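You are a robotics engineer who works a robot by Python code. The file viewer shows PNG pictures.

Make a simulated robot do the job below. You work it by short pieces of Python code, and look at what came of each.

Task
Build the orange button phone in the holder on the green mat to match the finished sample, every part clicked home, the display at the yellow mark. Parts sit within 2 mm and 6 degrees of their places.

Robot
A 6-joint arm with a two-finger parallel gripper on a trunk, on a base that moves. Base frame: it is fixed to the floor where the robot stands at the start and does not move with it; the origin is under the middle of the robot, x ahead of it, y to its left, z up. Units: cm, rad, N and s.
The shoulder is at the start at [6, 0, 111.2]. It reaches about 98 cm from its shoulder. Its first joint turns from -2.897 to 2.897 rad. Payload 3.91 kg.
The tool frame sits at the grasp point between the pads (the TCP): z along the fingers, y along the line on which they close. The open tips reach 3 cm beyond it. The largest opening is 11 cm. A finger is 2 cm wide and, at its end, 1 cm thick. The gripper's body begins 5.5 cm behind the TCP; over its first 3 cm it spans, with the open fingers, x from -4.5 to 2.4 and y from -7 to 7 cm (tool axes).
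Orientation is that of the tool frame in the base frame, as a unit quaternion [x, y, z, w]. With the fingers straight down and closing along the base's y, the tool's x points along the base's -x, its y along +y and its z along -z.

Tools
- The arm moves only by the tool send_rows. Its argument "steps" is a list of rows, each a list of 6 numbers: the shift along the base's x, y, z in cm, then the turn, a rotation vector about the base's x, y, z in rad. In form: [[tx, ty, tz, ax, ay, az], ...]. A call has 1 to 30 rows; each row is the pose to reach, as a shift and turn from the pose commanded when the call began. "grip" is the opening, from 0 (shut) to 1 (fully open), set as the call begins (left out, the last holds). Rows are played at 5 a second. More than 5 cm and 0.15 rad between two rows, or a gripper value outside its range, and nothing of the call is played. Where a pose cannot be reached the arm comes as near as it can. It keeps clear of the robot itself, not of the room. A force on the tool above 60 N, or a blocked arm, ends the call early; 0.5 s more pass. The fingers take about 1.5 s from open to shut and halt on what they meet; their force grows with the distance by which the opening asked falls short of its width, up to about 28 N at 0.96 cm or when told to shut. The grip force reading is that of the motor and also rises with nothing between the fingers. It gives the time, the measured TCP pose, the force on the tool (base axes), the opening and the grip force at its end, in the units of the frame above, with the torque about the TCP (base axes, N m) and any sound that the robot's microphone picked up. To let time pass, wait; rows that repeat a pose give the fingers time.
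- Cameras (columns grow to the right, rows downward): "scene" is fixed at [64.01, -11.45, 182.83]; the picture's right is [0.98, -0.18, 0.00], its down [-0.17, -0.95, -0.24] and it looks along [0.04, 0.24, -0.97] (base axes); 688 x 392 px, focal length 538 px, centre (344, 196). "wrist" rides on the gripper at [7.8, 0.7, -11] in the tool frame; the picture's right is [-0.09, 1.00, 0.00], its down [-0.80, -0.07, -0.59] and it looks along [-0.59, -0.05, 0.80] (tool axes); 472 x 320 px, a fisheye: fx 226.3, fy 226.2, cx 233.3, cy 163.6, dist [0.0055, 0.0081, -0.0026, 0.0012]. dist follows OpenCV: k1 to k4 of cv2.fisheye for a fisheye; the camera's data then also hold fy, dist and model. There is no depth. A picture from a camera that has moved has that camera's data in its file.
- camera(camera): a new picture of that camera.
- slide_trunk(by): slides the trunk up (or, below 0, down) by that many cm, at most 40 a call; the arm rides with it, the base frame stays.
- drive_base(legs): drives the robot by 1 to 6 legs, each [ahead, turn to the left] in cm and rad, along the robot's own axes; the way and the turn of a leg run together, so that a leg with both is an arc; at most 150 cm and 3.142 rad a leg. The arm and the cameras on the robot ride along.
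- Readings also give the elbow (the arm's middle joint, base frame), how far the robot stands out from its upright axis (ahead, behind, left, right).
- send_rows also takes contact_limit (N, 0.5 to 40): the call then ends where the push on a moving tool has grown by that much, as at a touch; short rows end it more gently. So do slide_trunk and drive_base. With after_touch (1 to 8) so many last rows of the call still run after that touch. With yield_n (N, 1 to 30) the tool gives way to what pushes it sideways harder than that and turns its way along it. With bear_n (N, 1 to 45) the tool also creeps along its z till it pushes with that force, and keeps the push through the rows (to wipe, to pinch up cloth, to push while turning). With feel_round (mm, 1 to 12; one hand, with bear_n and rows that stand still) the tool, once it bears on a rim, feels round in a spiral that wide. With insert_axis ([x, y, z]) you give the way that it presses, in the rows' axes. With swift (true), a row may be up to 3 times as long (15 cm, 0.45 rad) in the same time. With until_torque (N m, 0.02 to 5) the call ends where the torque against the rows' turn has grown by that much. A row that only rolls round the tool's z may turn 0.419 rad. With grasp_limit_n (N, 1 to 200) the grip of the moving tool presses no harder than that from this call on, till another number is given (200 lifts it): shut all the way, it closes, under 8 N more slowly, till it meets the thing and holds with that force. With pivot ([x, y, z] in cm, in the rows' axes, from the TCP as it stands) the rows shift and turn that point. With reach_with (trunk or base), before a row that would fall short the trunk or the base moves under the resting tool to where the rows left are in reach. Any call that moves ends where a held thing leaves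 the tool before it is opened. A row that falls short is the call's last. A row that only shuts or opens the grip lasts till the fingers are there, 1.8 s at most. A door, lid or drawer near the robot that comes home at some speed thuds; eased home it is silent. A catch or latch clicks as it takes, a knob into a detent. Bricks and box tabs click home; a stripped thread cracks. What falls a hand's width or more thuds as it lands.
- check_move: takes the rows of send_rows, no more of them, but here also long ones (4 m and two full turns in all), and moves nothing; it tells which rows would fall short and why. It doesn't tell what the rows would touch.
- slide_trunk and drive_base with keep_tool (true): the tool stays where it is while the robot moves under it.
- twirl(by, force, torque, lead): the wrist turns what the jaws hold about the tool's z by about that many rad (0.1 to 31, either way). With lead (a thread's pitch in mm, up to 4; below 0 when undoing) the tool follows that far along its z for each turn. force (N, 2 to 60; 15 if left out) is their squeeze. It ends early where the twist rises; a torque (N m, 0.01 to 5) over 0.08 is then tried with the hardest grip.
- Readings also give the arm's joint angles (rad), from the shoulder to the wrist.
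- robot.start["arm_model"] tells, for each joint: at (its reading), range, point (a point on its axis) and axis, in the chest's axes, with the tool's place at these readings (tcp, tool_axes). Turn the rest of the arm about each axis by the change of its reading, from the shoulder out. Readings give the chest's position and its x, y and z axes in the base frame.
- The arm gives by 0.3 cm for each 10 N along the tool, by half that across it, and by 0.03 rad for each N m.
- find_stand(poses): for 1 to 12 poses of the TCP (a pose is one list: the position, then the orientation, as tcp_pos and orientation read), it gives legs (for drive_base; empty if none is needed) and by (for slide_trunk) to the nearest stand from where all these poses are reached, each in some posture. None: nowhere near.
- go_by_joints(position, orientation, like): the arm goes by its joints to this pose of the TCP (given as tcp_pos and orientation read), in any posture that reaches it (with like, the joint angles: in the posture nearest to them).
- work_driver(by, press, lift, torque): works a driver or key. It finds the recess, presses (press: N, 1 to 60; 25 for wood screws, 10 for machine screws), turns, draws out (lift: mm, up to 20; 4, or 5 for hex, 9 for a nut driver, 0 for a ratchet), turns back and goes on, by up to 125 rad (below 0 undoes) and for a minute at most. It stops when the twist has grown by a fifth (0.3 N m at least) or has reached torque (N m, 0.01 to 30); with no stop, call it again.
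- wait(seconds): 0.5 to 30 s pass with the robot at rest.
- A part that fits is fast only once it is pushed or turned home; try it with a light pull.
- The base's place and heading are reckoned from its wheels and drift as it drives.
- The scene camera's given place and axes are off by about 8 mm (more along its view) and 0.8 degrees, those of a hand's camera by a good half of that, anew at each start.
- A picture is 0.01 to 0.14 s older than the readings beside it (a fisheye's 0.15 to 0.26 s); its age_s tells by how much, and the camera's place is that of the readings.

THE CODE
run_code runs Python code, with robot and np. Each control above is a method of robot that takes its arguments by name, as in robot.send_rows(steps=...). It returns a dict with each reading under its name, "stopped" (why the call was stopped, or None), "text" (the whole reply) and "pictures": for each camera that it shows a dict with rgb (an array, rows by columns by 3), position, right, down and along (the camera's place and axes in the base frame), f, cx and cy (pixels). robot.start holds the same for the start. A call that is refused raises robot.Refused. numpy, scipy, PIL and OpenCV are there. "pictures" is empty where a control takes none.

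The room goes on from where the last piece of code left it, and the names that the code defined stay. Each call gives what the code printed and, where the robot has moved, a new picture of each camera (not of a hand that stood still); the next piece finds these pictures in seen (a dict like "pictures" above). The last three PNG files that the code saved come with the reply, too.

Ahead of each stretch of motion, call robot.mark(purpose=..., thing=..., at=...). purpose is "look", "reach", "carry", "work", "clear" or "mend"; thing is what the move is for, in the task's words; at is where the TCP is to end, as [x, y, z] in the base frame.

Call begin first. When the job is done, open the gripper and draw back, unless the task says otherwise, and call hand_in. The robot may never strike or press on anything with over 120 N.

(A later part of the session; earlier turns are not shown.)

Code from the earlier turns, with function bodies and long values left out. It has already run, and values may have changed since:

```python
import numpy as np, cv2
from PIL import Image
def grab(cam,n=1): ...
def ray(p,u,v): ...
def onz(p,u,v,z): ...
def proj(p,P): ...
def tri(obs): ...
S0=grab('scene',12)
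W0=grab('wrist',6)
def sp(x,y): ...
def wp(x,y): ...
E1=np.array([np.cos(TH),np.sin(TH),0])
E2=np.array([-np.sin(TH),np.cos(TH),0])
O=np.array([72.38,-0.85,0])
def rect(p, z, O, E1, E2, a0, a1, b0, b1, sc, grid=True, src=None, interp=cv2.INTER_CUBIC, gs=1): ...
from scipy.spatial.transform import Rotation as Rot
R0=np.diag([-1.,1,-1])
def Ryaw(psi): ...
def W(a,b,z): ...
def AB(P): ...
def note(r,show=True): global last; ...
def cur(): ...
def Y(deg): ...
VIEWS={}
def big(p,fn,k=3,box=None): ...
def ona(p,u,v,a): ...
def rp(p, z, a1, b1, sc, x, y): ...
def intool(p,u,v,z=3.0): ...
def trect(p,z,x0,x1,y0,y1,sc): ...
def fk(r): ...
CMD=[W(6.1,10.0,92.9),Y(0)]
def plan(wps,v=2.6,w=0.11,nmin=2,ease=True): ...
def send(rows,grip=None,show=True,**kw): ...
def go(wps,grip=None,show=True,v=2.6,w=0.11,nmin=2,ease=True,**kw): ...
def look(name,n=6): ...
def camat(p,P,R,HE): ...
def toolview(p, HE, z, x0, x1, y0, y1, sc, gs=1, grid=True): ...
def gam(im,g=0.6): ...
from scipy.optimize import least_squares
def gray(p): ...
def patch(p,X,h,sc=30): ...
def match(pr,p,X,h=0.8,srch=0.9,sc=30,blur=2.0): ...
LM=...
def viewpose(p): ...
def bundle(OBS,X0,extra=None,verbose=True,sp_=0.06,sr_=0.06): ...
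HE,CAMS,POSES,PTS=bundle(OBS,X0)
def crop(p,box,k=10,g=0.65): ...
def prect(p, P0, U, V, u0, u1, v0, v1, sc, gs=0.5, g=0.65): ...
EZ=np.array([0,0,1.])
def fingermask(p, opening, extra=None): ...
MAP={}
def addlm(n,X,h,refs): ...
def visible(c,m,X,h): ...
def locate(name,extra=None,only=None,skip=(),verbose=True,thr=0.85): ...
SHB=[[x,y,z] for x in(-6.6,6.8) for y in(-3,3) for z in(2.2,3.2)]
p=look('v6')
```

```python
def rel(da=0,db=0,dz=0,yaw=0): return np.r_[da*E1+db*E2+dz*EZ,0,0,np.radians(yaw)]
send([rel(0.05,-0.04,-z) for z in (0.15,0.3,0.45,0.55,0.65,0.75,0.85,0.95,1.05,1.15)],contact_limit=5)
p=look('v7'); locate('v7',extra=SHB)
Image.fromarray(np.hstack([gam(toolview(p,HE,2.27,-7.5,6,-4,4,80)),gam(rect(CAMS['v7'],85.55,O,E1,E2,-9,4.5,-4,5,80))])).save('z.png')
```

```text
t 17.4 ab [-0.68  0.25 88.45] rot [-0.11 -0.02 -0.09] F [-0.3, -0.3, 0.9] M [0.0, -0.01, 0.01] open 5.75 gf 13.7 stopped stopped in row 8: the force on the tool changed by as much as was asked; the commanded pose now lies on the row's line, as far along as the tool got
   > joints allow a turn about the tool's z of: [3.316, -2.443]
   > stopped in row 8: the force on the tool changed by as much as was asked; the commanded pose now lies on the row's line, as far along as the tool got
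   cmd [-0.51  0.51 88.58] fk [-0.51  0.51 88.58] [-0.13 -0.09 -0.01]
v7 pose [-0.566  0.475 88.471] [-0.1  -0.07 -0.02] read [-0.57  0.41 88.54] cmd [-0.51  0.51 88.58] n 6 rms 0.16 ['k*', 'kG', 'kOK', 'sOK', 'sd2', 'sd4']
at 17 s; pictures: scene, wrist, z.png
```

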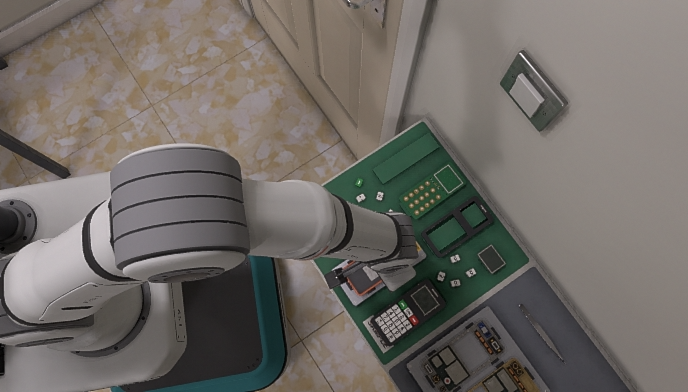

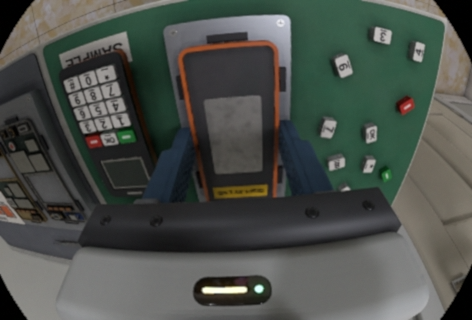

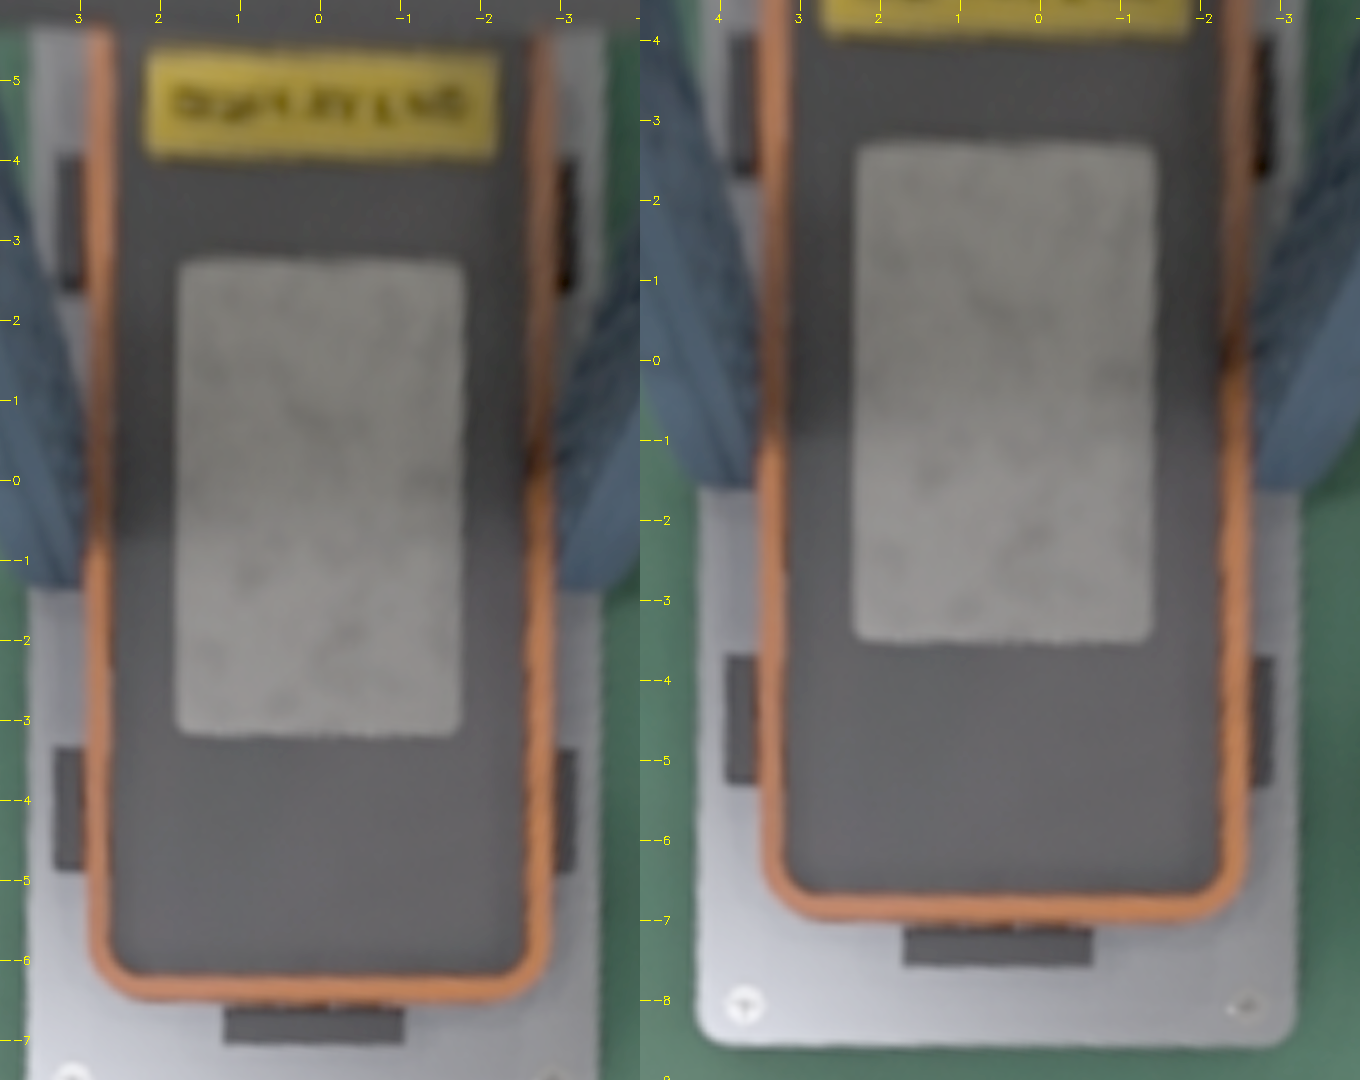

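```python
CMD[0]=POSES['v7'][0]+rel(-0.08,0,0)[:3]
robot.mark(purpose='work',thing='orange back shell',at=W(-0.55,0.48,88.4).tolist())
send([rel(0,0,-z) for z in (0.1,0.2,0.3,0.4,0.4,0.4)])
p=look('v8'); locate('v8',extra=SHB)
Image.fromarray(np.hstack([gam(toolview(p,HE,2.27,-7.5,6,-4,4,80)),gam(rect(CAMS['v8'],85.55,O,E1,E2,-9,4.5,-4,5,80))])).save('z.png')
```

```text
t 18.7 ab [-0.62  0.27 88.42] rot [0.   0.   0.03] F [-0.8, -1.8, 8.0] M [-0.2, 0.0, -0.1] open 5.76 gf 13.1 stopped None
   > mean force: [-0.7, -0.18, 9.12]
   > joints allow a turn about the tool's z of: [3.316, -2.443]
   > heard: snap
   cmd [-0.65  0.48 88.07] fk [-0.72  0.46 88.47] [-0.   -0.06  0.02]
v8 pose [-0.599  0.504 88.39 ] [-0.03 -0.03  0.01] read [-0.68  0.39 88.44] cmd [-0.65  0.48 88.07] n 5 rms 0.17 ['k*', 'kOK', 'sOK', 'sd2', 'sd4']
at 19 s; pictures: scene, wrist, z.png
```

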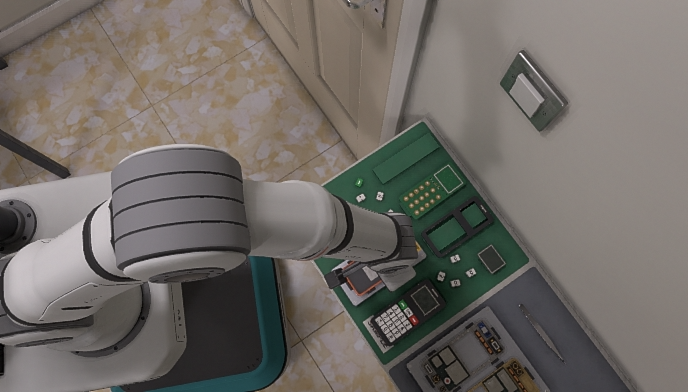

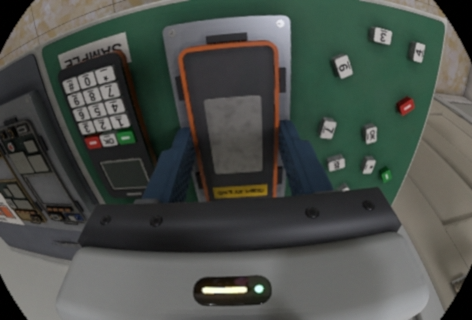

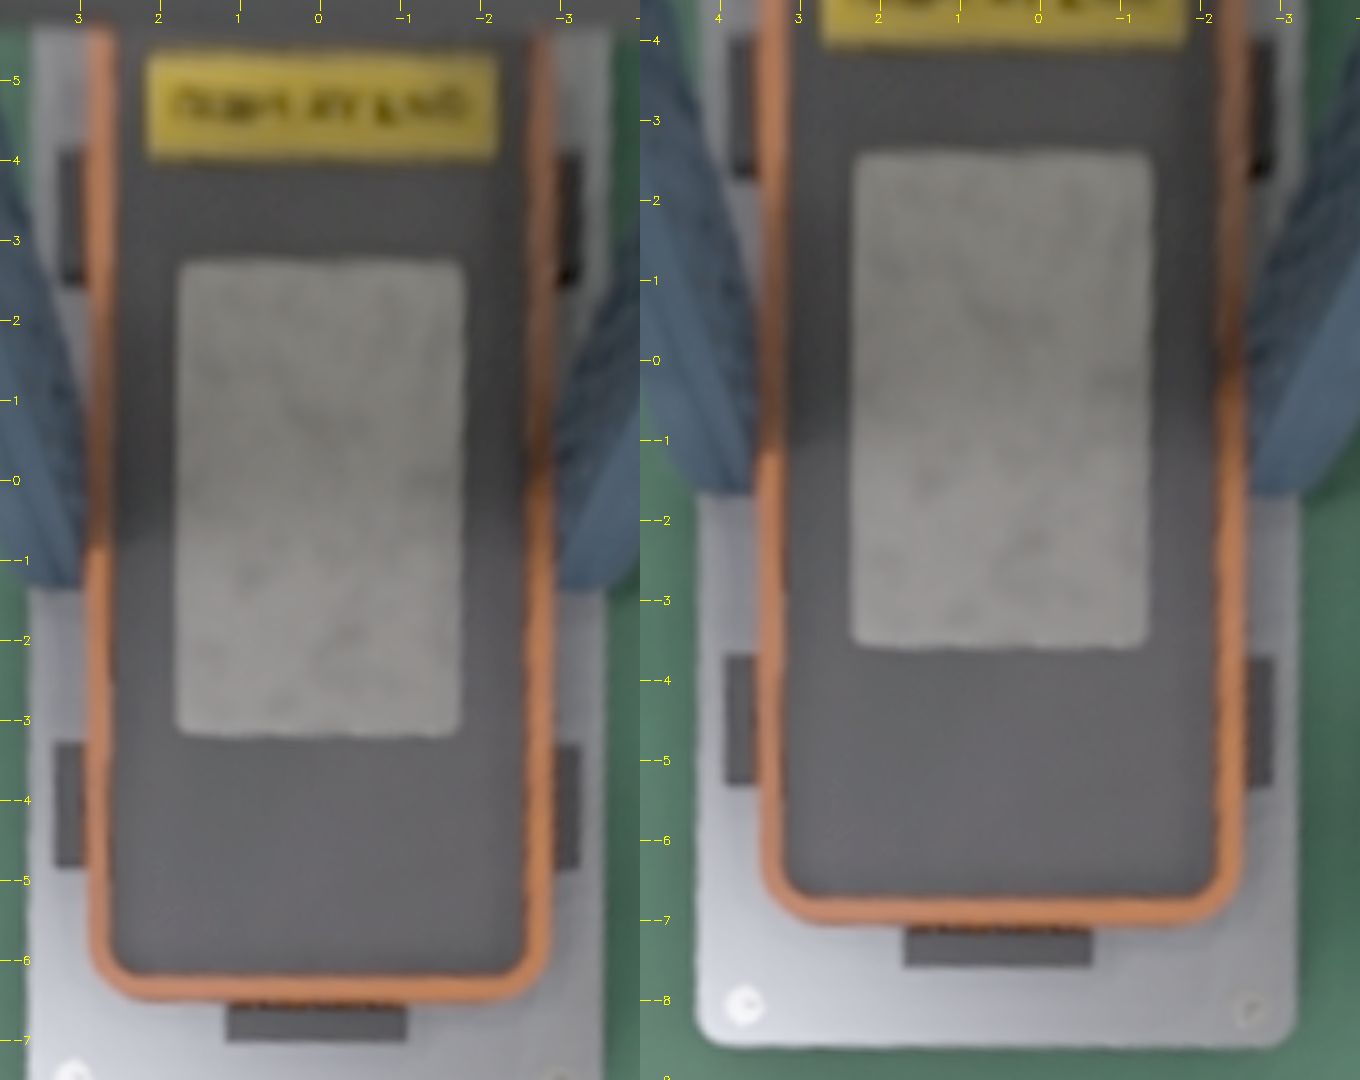

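```python
send([rel(0,0,z) for z in (0.2,0.35,0.45,0.45,0.45)])
p=look('v9'); locate('v9',extra=SHB)
```

```text
t 19.8 ab [-0.62  0.27 88.42] rot [0.   0.   0.03] F [-1.1, -0.1, -5.7] M [-0.02, 0.01, -0.04] open 5.75 gf 13.8 stopped None
   > mean force: [-0.93, -0.5, -5.63]
   > joints allow a turn about the tool's z of: [3.316, -2.443]
   cmd [-0.65  0.48 88.52] fk [-0.76  0.34 88.44] [-0.05  0.05  0.01]
v9 pose [-0.596  0.506 88.392] [-0.06  0.02  0.01] read [-0.7   0.33 88.43] cmd [-0.65  0.48 88.52] n 5 rms 0.16 ['k*', 'kOK', 'sOK', 'sd2', 'sd4']
at 20 s; pictures: scene, wrist
```

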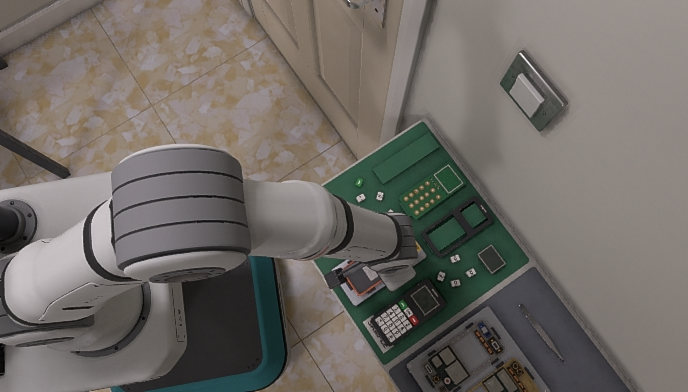

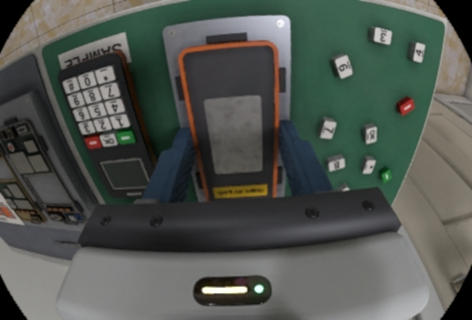

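```python
VIEWS['S']=S0
Image.fromarray(np.hstack([gam(rect(CAMS[v],85.15,O,E1,E2,8,22.5,2.5,9.5,70)) for v in ('v3','v5','S')])).save('z.png')
Image.fromarray(np.hstack([gam(rect(CAMS[v],85.3,O,E1,E2,8,22.5,-13,1.5,50)) for v in ('v3','S')])).save('z0.png')
Image.fromarray(np.hstack([gam(rect(CAMS[v],85.46,O,E1,E2,-9.5,6,-13.5,-5.5,60)) for v in ('v1','v6','S')])).save('w.png')
```

```text
at 20 s; pictures: z.png, z0.png, w.png
```

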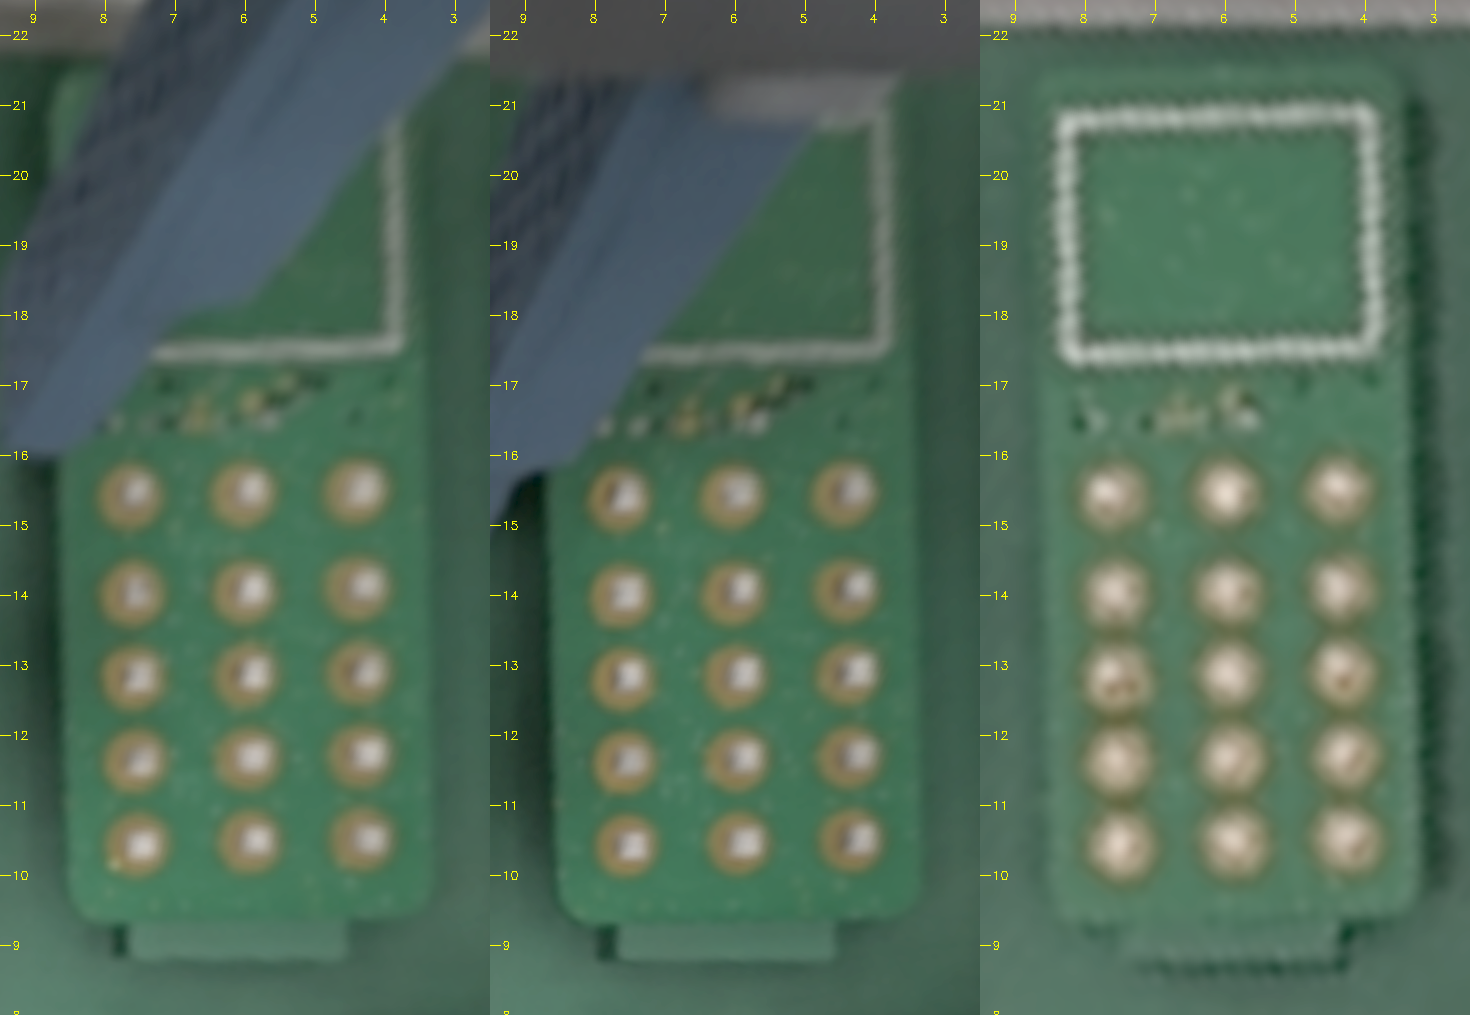

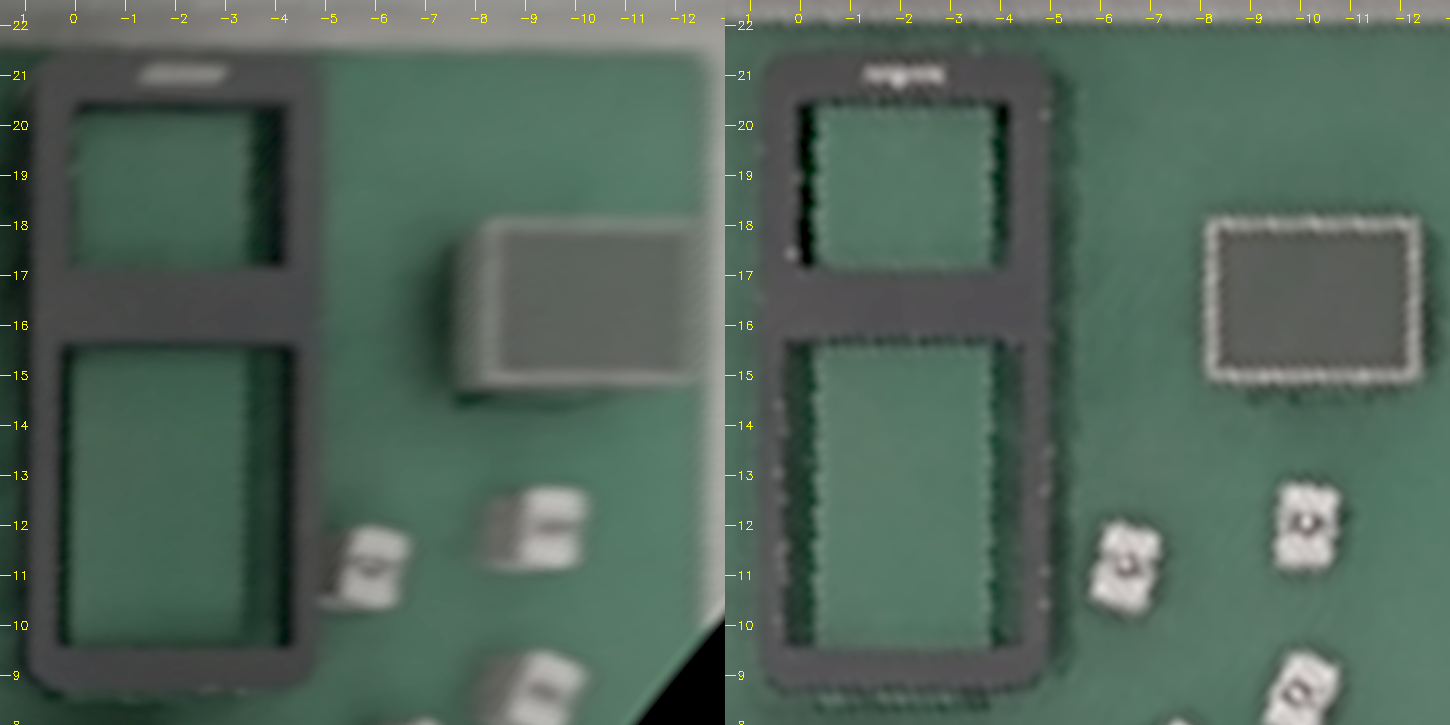

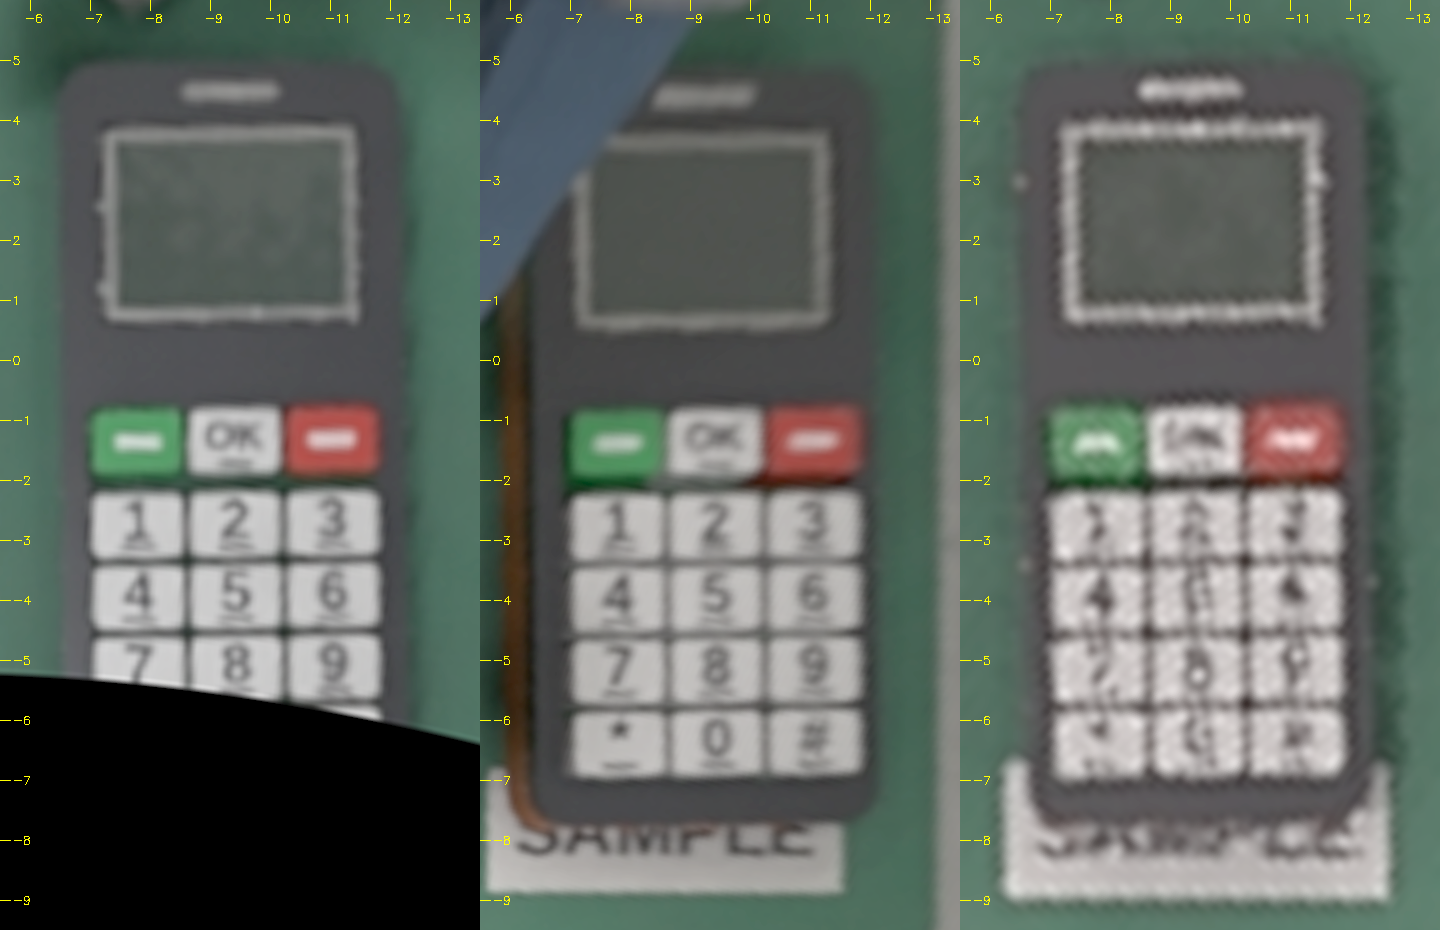

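```python
for k in('v4','v5'): CAMS[k]['mask']=fingermask(CAMS[k],CAMS[k]['opening'])
LM2={}
for n,X in PTS.items():
    if n[:2] in('sh',) : continue
    LM2[n]=(LM[n][0],*AB(X),LM[n][4])
LM2.update({'kR':('v6',-2.15,14.85,84.85,0.9),'k6':('v6',-5.2,8.1,84.85,0.9),'k3':('v6',-7.65,11.1,84.85,0.9),'k4':('v6',-6.8,14.9,84.85,0.9),
 's1':('v6',-3.35,-8.6,85.46,1.0),'s3':('v6',-3.35,-10.2,85.46,1.0),'s7':('v6',-5.75,-8.6,85.46,1.0),'s9':('v6',-5.75,-10.25,85.46,1.0),
 'spk':('v1',4.55,-9.35,85.2,0.9),'SAM':('v6',-8.6,-9.0,84.17,0.55),'SAM2':('v6',-8.8,-12.4,84.17,0.6),'SAM3':('v6',-8.85,-6.3,84.17,0.6),
 'blkB':('v8',-7.6,1.7,85.58,0.4),'blkB2':('v8',-7.6,-0.68,85.58,0.4),'hc1':('v6',-8.45,4.15,85.35,0.35),'hc2':('v6',-8.45,-3.15,85.35,0.35),
 'fspk':('v3',21.0,-2.15,85.3,0.9),'fw1':('v3',17.15,-4.2,85.3,0.5),'fw2':('v3',15.6,-4.4,85.3,0.5),
 'dp1':('v3',14.95,-12.35,85.3,0.5),'dp2':('v3',18.0,-12.35,85.3,0.5),'pw':('v3',17.5,3.9,85.15,0.5),'pc1':('v3',9.5,3.5,85.15,0.4),'rs':('v3',8.8,4.55,84.85,0.4),'rs2':('v3',8.8,7.6,84.85,0.4)})
def gather(LMs,views,thr=0.85,skip=lambda n,v:False):
    OBS=[];X0={}
    for n,(rv,a,b,z,h) in LMs.items():
        X=np.array([a,b,z]); ob=[(rv,proj(CAMS[rv],W(*X)))]
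        for o in views:
            if o==rv or skip(n,o): continue
            if o!='S':
                if not visible(CAMS[o],CAMS[o]['mask'],X,h): continue
                d=W(*X)-CAMS[o]['position']
                if d[2]/np.linalg.norm(d)>-0.55: continue
            m=match(CAMS[rv],CAMS[o],X,h,srch=0.4,blur=2.0)
            if m is not None and m[1]>thr: ob.append((o,m[0]))
        if len(ob)>1: OBS+=[(n,v,uv) for v,uv in ob]; X0[n]=W(*X)
    return OBS,X0
VS=['v1','v2','v3','v4','v6','v8','S']
for it in range(2):
    OBS,X0=gather(LM2,VS,skip=lambda n,v:(n.startswith('bat') and v in('v6','v8')))
    HE,C_,P_,PTS=bundle(OBS,X0,verbose=it==1)
    for v in C_:
        if v!='S': C_[v]['mask']=CAMS[v]['mask']
        CAMS[v]=C_[v]
    POSES.update(P_)
    for n,X in PTS.items(): LM2[n]=(LM2[n][0],*AB(X),LM2[n][4])
for n,X in PTS.items(): print(n,np.round(AB(X),2),[o[1] for o in OBS if o[0]==n])
```

```text
cost 26.705585633637842 HE [-0.035 -0.005 -0.033] [ 0.01  0.18 -0.06] sd [0.11 0.06 0.17] [0.18 0.23 0.13] S [ 0.22  0.29 -0.57] [-0.05  0.54 -0.05] [0.09567122 1.00422949]
v1 [ 4.02 -8.02 93.16] d [-0.06 -0.07  0.02] [-0.    0.01 -0.01] rms 0.11
v2 [ 6.27  9.94 92.98] d [-0.   -0.05  0.04] [-0.01 -0.01 -0.01] rms 0.08
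v3 [15.62 14.22 91.04] d [-0.05  0.04 -0.03] [-0.02  0.01  0.02] rms 0.08
v4 [15.21 13.9  87.98] d [ 0.04 -0.    0.01] [ 0.01 -0.01  0.01] rms 0.09
v6 [-0.62  0.52 89.25] d [ 0.1  -0.01 -0.02] [ 0.02  0.01 -0.02] rms 0.07
v8 [-0.66  0.49 88.42] d [-0.01  0.1  -0.02] [-0.   -0.    0.02] rms 0.06
SAM [-8.67 -9.2  83.96] ['v6', 'v8', 'S']
SAM2 [ -8.85 -12.51  84.1 ] ['v6', 'v8', 'S']
SAM3 [-8.91 -6.37 84.12] ['v6', 'v8', 'S']
bat1 [12.1  15.73 85.37] ['v3', 'v1', 'v4', 'S']
bat2 [12.1  12.17 85.37] ['v3', 'v1', 'v2', 'v4', 'S']
bat3 [18.08 15.72 85.43] ['v3', 'v4', 'S']
bat4 [18.12 12.22 85.36] ['v3', 'v4', 'S']
blkB [-7.64  1.69 85.27] ['v8', 'S']
blkB2 [-7.67 -0.68 85.83] ['v8', 'S']
blkL [ 3.18  3.62 85.44] ['v2', 'v1', 'S']
blkR [ 3.07 -2.72 85.41] ['v1', 'v2', 'S']
d1 [10.99  6.74 85.12] ['v2', 'v3', 'v4', 'S']
d2 [14.67  6.74 85.13] ['v2', 'v3', 'S']
d3 [14.71  5.17 85.11] ['v2', 'v3', 'S']
fw1 [17.15 -4.31 85.13] ['v3', 'S']
fw2 [15.58 -4.38 85.25] ['v3', 'v4', 'S']
hc1 [-8.5   4.16 85.29] ['v6', 'v8', 'S']
hc2 [-8.49 -3.27 85.12] ['v6', 'v8', 'S']
k# [ 6.69 10.69 84.85] ['v2', 'v1', 'S']
k* [ 3.58 12.39 84.82] ['v2', 'v1', 'v6', 'v8', 'S']
k0 [  8.74 -10.06  84.8 ] ['v1', 'v2', 'S']
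k1 [ 6.26  6.85 84.84] ['v2', 'v1', 'v3', 'v4', 'S']
k2 [ 7.2  -7.67 84.82] ['v1', 'v2', 'S']
k3 [-7.72 11.11 84.85] ['v6', 'v8', 'S']
k4 [-6.86 14.95 84.83] ['v6', 'v8', 'S']
k5 [ 12.05 -10.19  84.82] ['v1', 'v2', 'v3', 'S']
k6 [-5.24  8.11 84.8 ] ['v6', 'v1', 'v8', 'S']
k7 [-0.37  7.54 84.84] ['v2', 'v1', 'S']
k8 [ 3.03  8.86 84.85] ['v2', 'v1', 'S']
k9 [11.25 -6.54 84.83] ['v1', 'v2', 'v3', 'v4', 'S']
kG [ 5.   15.02 84.82] ['v2', 'v1', 'v6', 'S']
kOK [ 0.24 11.65 84.82] ['v2', 'v1', 'v6', 'v8', 'S']
kR [-2.19 14.87 84.85] ['v6', 'v8', 'S']
lab [ 6.64  2.2  85.33] ['v2', 'v3', 'v4', 'S']
lab2 [ 6.71 -1.3  85.43] ['v2', 'v3', 'v4', 'S']
pc1 [ 9.49  3.42 85.02] ['v3', 'v4', 'S']
pw [17.47  3.91 85.08] ['v3', 'S']
rs [ 8.76  4.55 84.84] ['v3', 'v1', 'v4', 'S']
rs2 [ 8.76  7.63 84.87] ['v3', 'v1', 'v2', 'v4', 'S']
s1 [-3.39 -8.65 85.46] ['v6', 'v1', 'v2', 'v8', 'S']
s3 [ -3.39 -10.24  85.47] ['v6', 'v1', 'v2', 'v8', 'S']
s7 [-5.8  -8.66 85.46] ['v6', 'v8', 'S']
s9 [ -5.8  -10.32  85.46] ['v6', 'v8', 'S']
sOK [-1.41 -9.43 85.46] ['v1', 'v2', 'v6', 'v8', 'S']
sd1 [ 3.85 -7.37 85.19] ['v1', 'v2', 'S']
sd2 [  3.86 -11.43  85.16] ['v1', 'v2', 'v6', 'v8', 'S']
sd3 [ 0.8  -7.41 85.24] ['v1', 'v2', 'S']
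sd4 [  0.86 -11.42  85.16] ['v1', 'v2', 'v6', 'v8', 'S']
spk [ 4.46 -9.36 85.26] ['v1', 'v2', 'S']
at 20 s; pictures: none, as the robot has not moved
```

```python
MAP={}
for n,X in PTS.items():
    if n.startswith('bat') or n in('blkB','blkB2','blkL','blkR','SAM','hc2'): continue
    addlm(n,AB(X),LM2[n][4],[o[1] for o in OBS if o[0]==n and o[1]!='S'])
def G(cm): return cm/11.0
robot.mark(purpose='clear',thing='orange back shell',at=W(-0.65,0.48,90.5).tolist())
send([rel(0,0,-0.14)],grip=G(6.7),show=False)
robot.mark(purpose='reach',thing='circuit board',at=W(15.4,6.0,87.9).tolist())
go([(W(-0.3,0.55,90.0),Y(0)),(W(8,3.6,91),Y(0.4)),(W(15.0,5.9,90.2),Y(0.85)),(W(15.4,6.0,89.2),Y(0.85))],v=2.0)
p=look('v10'); locate('v10'); big(p,'w.png')
SS=grab('scene',8); CAMS['S2']=dict(CAMS['S'],rgb=SS['rgb'],rgbf=SS['rgbf']); CAMS['S2'].pop('g',None)
Image.fromarray(np.hstack([gam(rect(CAMS['v10'],85.05,O,E1,E2,8,22.5,1.5,10.5,70)),gam(rect(CAMS['S2'],86.1,O,E1,E2,-8,6.5,-4,5,70))])).save('z.png')
```

```text
t 23.3 ab [15.57  6.03 89.26] rot [-0.16  0.2   0.97] F [-0.9, -0.5, -0.4] M [0.0, 0.04, 0.01] open 6.64 gf 0.1 stopped None
   > joints allow a turn about the tool's z of: [3.142, -2.618]
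   cmd [15.4  6.  89.2] fk [15.33  5.94 89.25] [-0.26  0.32  0.86]
v10 pose [15.499  6.07  89.266] [-0.21  0.23  1.01] read [15.44  6.   89.28] cmd [15.4  6.  89.2] n 14 rms 0.24 ['d1', 'd2', 'd3', 'fw1', 'fw2', 'k0', 'k2', 'k5', 'k9', 'lab2', 'pc1', 'pw', 'rs', 'rs2']
at 23 s; pictures: scene, wrist, w.png, z.png
```

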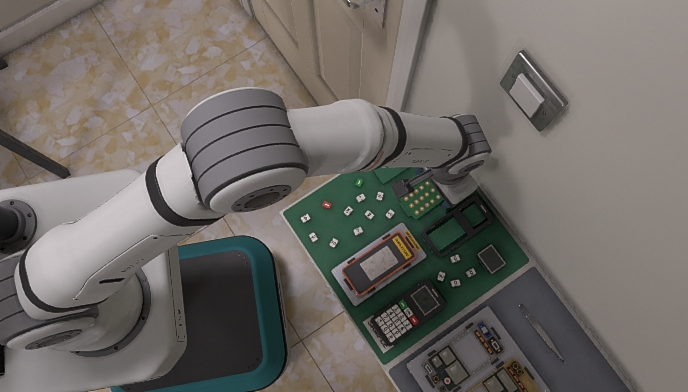

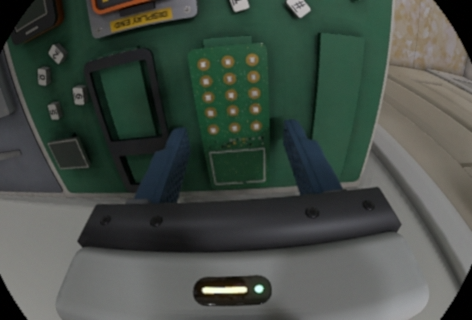

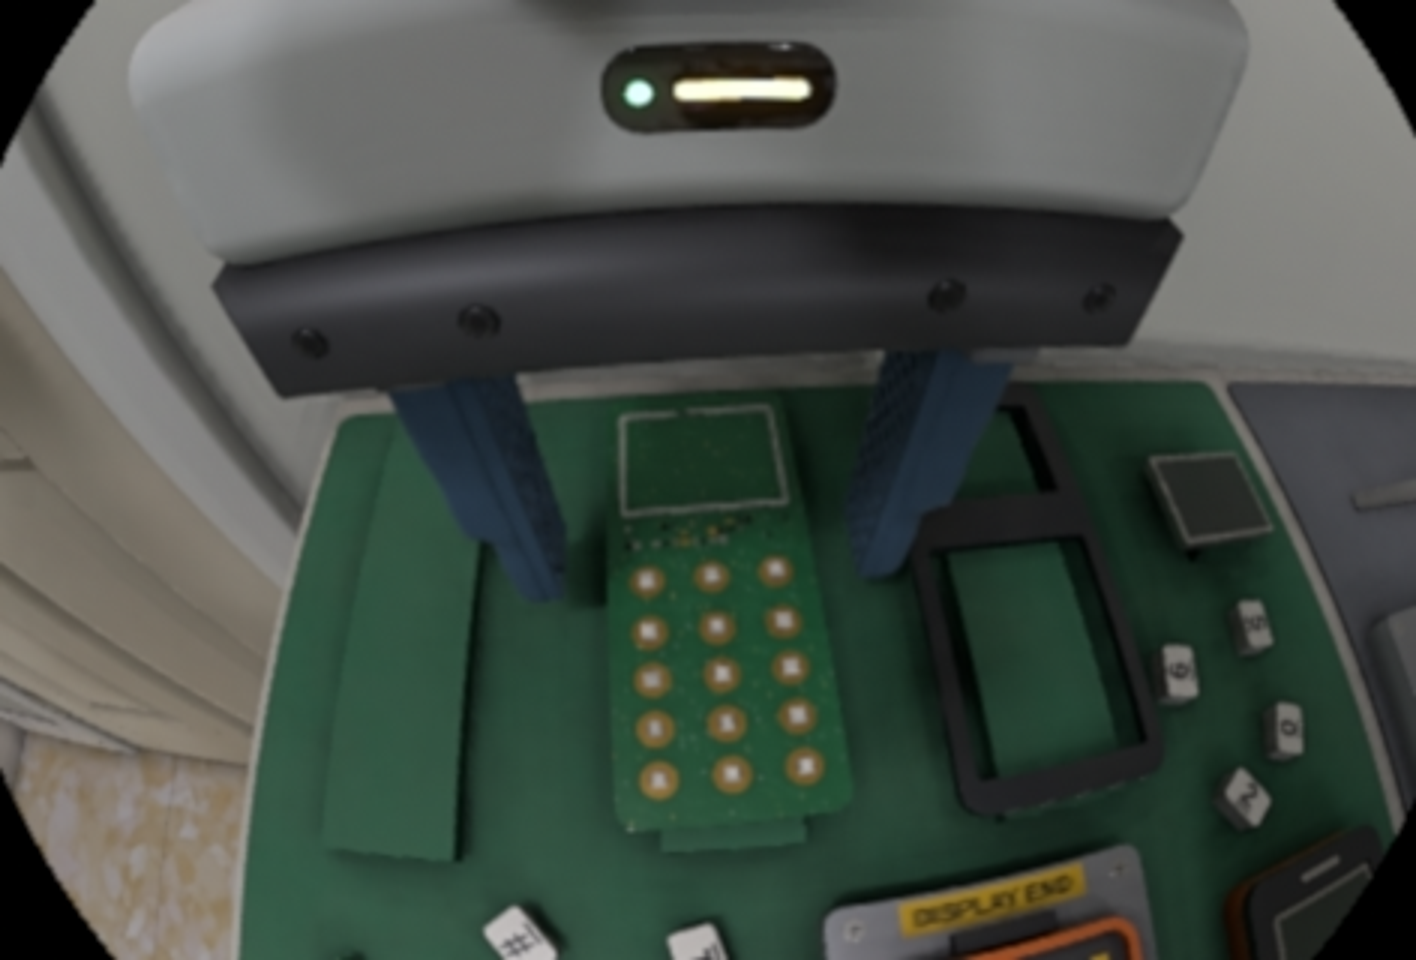

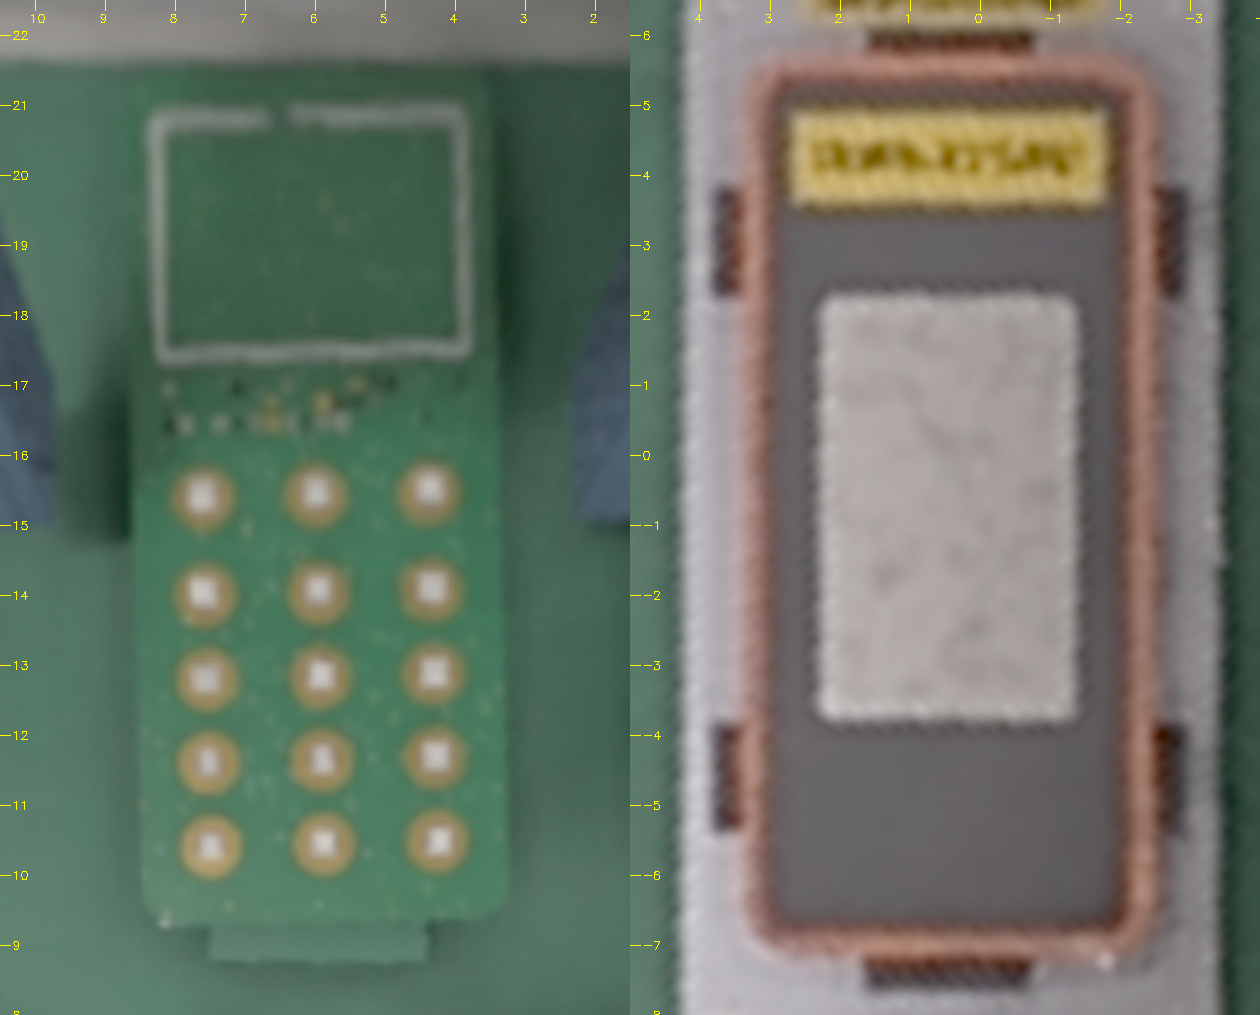

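```python
from scipy.ndimage import map_coordinates
def samp(c,P,chan):
    uv=proj(c,P); img=c['rgbf']@np.array(chan,float) if np.ndim(chan)==1 else chan
    return map_coordinates(img,[uv[...,1],uv[...,0]],order=3,mode='nearest')
def Wv(a,b,z): 
    a,b,z=np.broadcast_arrays(a,b,z); return O+a[...,None]*E1+b[...,None]*E2+z[...,None]*EZ
def loc2ab(pose,x,y):
    c_,s_=np.cos(np.radians(pose[2])),np.sin(np.radians(pose[2])); return pose[0]+c_*x-s_*y, pose[1]+s_*x+c_*y
ROWS=[0,-1.4,-2.6,-3.8,-5.0]; COLS=[1.6,0,-1.6]
def fitdomes(c,pose,z,use=None,freez=False,verbose=True,frame=Wv):
    pose=np.array(pose,float)
    for it in range(3):
        uvs=[];L=[]
        for i,x in enumerate(ROWS):
            for j,y in enumerate(COLS):
                if use is not None and (i,j) not in use: continue
                a,b=loc2ab(pose,x,y); t=np.linspace(0,2*np.pi,24,endpoint=False); r=np.linspace(0.3,0.6,31)
                I=samp(c,frame(a+np.outer(np.cos(t),r),b+np.outer(np.sin(t),r),z),(1,-0.45,0))
                g=-np.gradient(I,axis=1); g=np.maximum(g-0.4*g.max(1,keepdims=True),0)**2; rr=(g*r).sum(1)/(g.sum(1)+1e-9)
                s=least_squares(lambda q:q[0]*np.cos(t)+q[1]*np.sin(t)+q[2]-rr,[0,0,.44],loss='soft_l1',f_scale=0.015).x
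                uvs.append(proj(c,frame(a+s[0],b+s[1],z))); L.append((x,y))
        uvs=np.array(uvs); L=np.array(L)
        f=lambda q:(proj(c,frame(*loc2ab(q,L[:,0],L[:,1]),q[3] if freez else z))-uvs).ravel()
        s=least_squares(f,np.r_[pose,z],loss='soft_l1',f_scale=0.2); pose=s.x[:3]; z=s.x[3] if freez else z
    if verbose: print('domes',np.round(pose,3),'z %.3f'%z,'rms px %.2f'%np.sqrt((s.fun**2).mean()))
    return pose,z
def edge(c,pose,z,axis,pos,span,chan=(1,1,1),sign=0,w=0.2,frame=Wv):
    # an edge at local x=pos (axis 0) or y=pos (axis 1), averaged over span
    t=np.linspace(pos-w,pos+w,41); s_=np.linspace(*span,25); T,S_=np.meshgrid(t,s_)
    a,b=loc2ab(pose,T,S_) if axis==0 else loc2ab(pose,S_,T)
    I=samp(c,frame(a,b,z),chan).mean(0); g=np.gradient(I); g=np.abs(g) if sign==0 else g*sign
    g=np.maximum(g-0.6*g.max(),0); return round(float((g*t).sum()/(g.sum()+1e-9)),3)
for v in('v2','v3','v4','v10'):
    fitdomes(CAMS[v],(15.43,6.0,1.2),85.05,use=[(i,j) for i in range(1,5) for j in range(2)]); fitdomes(CAMS[v],(15.43,6.0,1.2),85.05,freez=True,use=[(i,j) for i in range(1,5) for j in range(2)])
PB,zb=fitdomes(CAMS['v10'],(15.43,6.0,1.2),85.05); fitdomes(CAMS['v10'],PB,85.05,freez=True)
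c=CAMS['v10']
print('pcb sides',edge(c,PB,85.05,1,2.58,(-5,-2),(-1,1,-0.3)),edge(c,PB,85.05,1,-2.58,(-5,-2),(-1,1,-0.3)),'near',edge(c,PB,85.05,0,-6.08,(-1.3,1.3),(-1,1,-0.3)),'square',[edge(c,PB,85.05,0,x,(-2,0),(1,0,0),s) for x,s in((1.9,1),(2.15,-1),(5.3,1),(5.5,-1))])
c=CAMS['v8']; q=(-0.75,0.48,0)
for z in(86.05,86.15):
  print(z,'near out/in',edge(c,q,z,0,-6.4,(-2,2),(1,0,0),1),edge(c,q,z,0,-6.12,(-1.8,1.8),(1,0,-1),-1),'sides',[[edge(c,q,z,1,y,sp_,(1,0,-1),s) for y,s in((2.9,-1),(2.6,1),(-2.6,-1),(-2.9,1))] for sp_ in((-5.5,-3),(3,4.5))])
c=CAMS['v10']; print('far end',edge(c,q,86.1,0,6.4,(-1.8,0),(1,0,-1),-1),edge(c,q,86.1,0,6.1,(-1.8,-1),(1,0,-1),1))
c=CAMS['S2']; print('S',[edge(c,q,86.0,0,x,(-1.5,1.5),(1,1,1),s,0.3) for x,s in((-3,1),(3,-1))],[edge(c,q,86.0,1,x,(-2.5,2.5),(1,1,1),s,0.3) for x,s in((-1.8,1),(1.8,-1))])
```

```text
domes [15.401  6.003  1.3  ] z 85.050 rms px 0.07
domes [15.404  6.002  1.3  ] z 85.047 rms px 0.07
domes [15.424  6.028  1.061] z 85.050 rms px 0.08
domes [15.436  6.007  1.06 ] z 85.004 rms px 0.08
domes [15.414  6.03   1.167] z 85.050 rms px 0.10
domes [15.433  6.001  1.196] z 84.995 rms px 0.08
domes [15.425  5.984  1.253] z 85.050 rms px 0.13
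domes [15.437  5.985  1.259] z 85.009 rms px 0.12
domes [15.422  5.981  1.293] z 85.050 rms px 0.16
domes [15.436  5.979  1.305] z 85.003 rms px 0.16
pcb sides 2.588 -2.624 near -6.098 square [1.942, 2.173, 5.265, 5.558]
86.05 near out/in -6.383 -6.116 sides [[2.94, 2.659, -2.623, -2.92], [2.935, 2.608, -2.629, -2.965]]
86.15 near out/in -6.392 -6.128 sides [[2.922, 2.643, -2.6, -2.895], [2.916, 2.591, -2.605, -2.937]]
far end 6.475 6.167
S [-3.007, 3.031] [-1.84, 1.803]
at 23 s; pictures: none, as the robot has not moved
```

```python
def yawof(R): return np.degrees(Rot.from_matrix(R@Y(0).T).as_rotvec())[2]
def step_to(view,a,b,z,yaw,n=4,level=False,lead=0.6,**kw):
    # relative move from the pose located in that view; the side shift is done early
    P,R=POSES[view]; d=W(a,b,z)-P; rv=Rot.from_matrix(Y(yaw)@R.T).as_rotvec()
    if not level: rv[:2]=0
    rows=[]
    for i in range(1,n+1):
        u=i/n; s_=0.5*u+0.5*(1-(1-u)**2); l=min(1,u/lead)
        rows.append(np.r_[d[:2]*l,d[2]*s_,rv*l])
    return send(rows,**kw)
step_to('v10',15.43,5.98,87.80,1.28,n=4,level=True)
p=look('v11'); locate('v11'); big(p,'w.png',4,(120,20,350,200))
```

```text
t 24.5 ab [15.31  5.85 87.76] rot [0.34 0.07 0.97] F [-0.9, 0.4, -1.1] M [0.03, 0.0, -0.05] open 6.64 gf 0.1 stopped None
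   > joints allow a turn about the tool's z of: [3.142, -2.618]
   cmd [15.33  5.91 87.73] fk [15.27  5.84 87.83] [0.32 0.03 0.99]
v11 pose [15.366  5.853 87.875] [0.33 0.02 1.07] read [15.34  5.86 87.82] cmd [15.33  5.91 87.73] n 12 rms 0.33 ['d1', 'fw1', 'fw2', 'k0', 'k2', 'k5', 'k9', 'lab2', 'pc1', 'pw', 'rs', 'rs2']
at 25 s; pictures: scene, wrist, w.png
```

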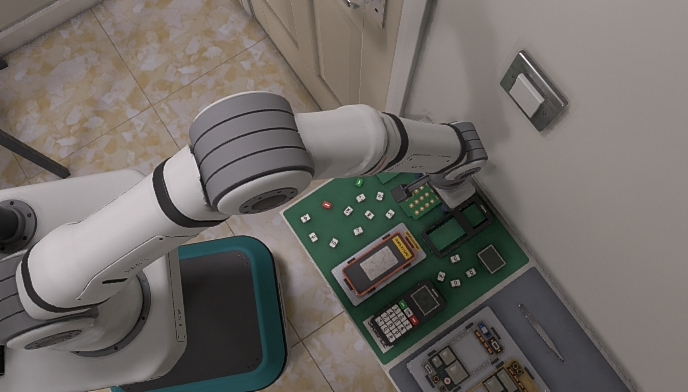

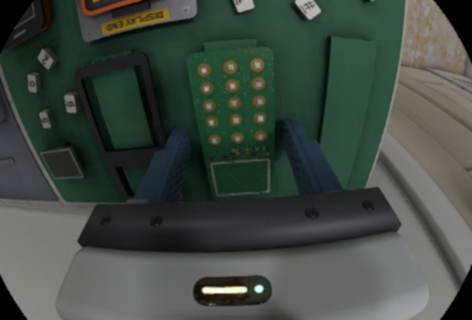

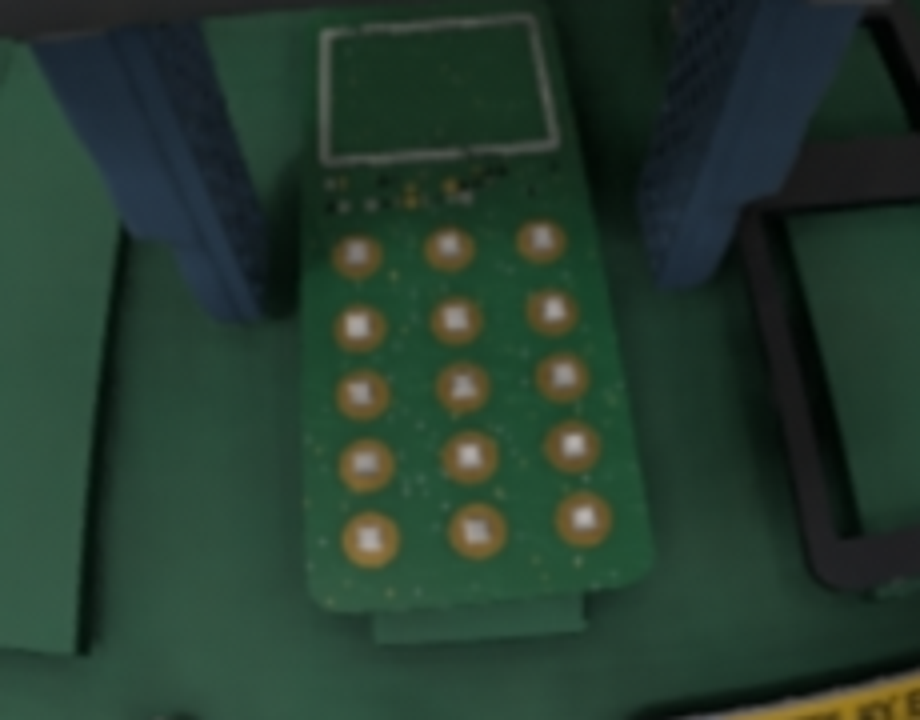

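```python
def Tv(a,b,z):
    a,b,z=np.broadcast_arrays(a,b,z); return np.stack([a,b,z],-1).astype(float)
def hand(name): return camat(VIEWS[name],np.zeros(3),R0,HE)   # frame: a=-x(tool), b=y, z up from the TCP
fitdomes(hand('v11'),(0.06,0.1,0.2),-2.86,freez=True,frame=Tv)
fitdomes(CAMS['v11'],PB,85.01,freez=True)
VIEWS['W0']=W0
D=[]
for v in('W0','v1','v2','v3','v4','v10','v11'):
    c=hand(v); op=VIEWS[v]['opening']
    e=[edge(c,(0,0,0),-3,1,sg*(op/2+0.09),(-0.8,0.5),(0,-1,1) if v!='W0' else (1,1,1),0,0.25,frame=Tv) for sg in(1,-1)]
    n=[edge(c,(0,0,0),-3,0,-1.0,(sg*(op/2+0.2),sg*(op/2+0.6)),(0,-1,1) if v!='W0' else (1,1,1),0,0.25,frame=Tv) for sg in(1,-1)]
    print(v,op,e,np.round(e[0]-e[1]-op,3),np.round((e[0]+e[1])/2,3),n)
```

```text
domes [0.053 0.112 0.393] z -2.873 rms px 0.20
domes [15.422  5.98   1.423] z 85.001 rms px 0.19
W0 10.98 [5.574, -5.588] 0.182 -0.007 [-1.036, -1.042]
v1 8.3 [4.265, -4.225] 0.19 0.02 [-1.013, -1.048]
v2 8.3 [4.215, -4.211] 0.126 0.002 [-1.031, -1.046]
v3 7.39 [3.811, -3.772] 0.193 0.02 [-1.033, -1.079]
v4 7.39 [3.752, -3.777] 0.139 -0.013 [-1.049, -1.072]
v10 6.64 [3.388, -3.405] 0.153 -0.008 [-1.035, -1.079]
v11 6.64 [3.381, -3.399] 0.14 -0.009 [-1.046, -1.073]
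at 25 s; pictures: none, as the robot has not moved
```

```python
send([rel(0.03,0.08,-0.12,0.15)],show=False)
send([[0]*6],grip=0,grasp_limit_n=14)
p=look('v12'); locate('v12',skip=('d1','d2','d3','pc1','pw')); big(p,'w.png',4,(120,20,350,200))
fitdomes(hand('v12'),(0.06,0.0,0.0),-2.8,freez=True,frame=Tv)
```

```text
t 26.1 ab [15.39  5.81 87.78] rot [0.18 0.27 1.33] F [0.3, -0.5, 0.5] M [0.01, -0.04, 0.02] open 5.17 gf 12.2 stopped None
   > mean force: [0.08, -0.07, 0.24]
   > joints allow a turn about the tool's z of: [3.142, -2.618]
   cmd [15.36  5.99 87.61] fk [15.29  5.83 87.8 ] [0.32 0.03 1.39]
v12 pose [15.349  5.911 87.659] [0.26 0.08 1.62] read [15.36  5.84 87.79] cmd [15.36  5.99 87.61] n 9 rms 0.33 ['fw1', 'fw2', 'k0', 'k2', 'k5', 'k9', 'lab2', 'rs', 'rs2']
domes [ 0.116 -0.005 -0.11 ] z -2.649 rms px 0.20
at 26 s; pictures: scene, wrist, w.png
```

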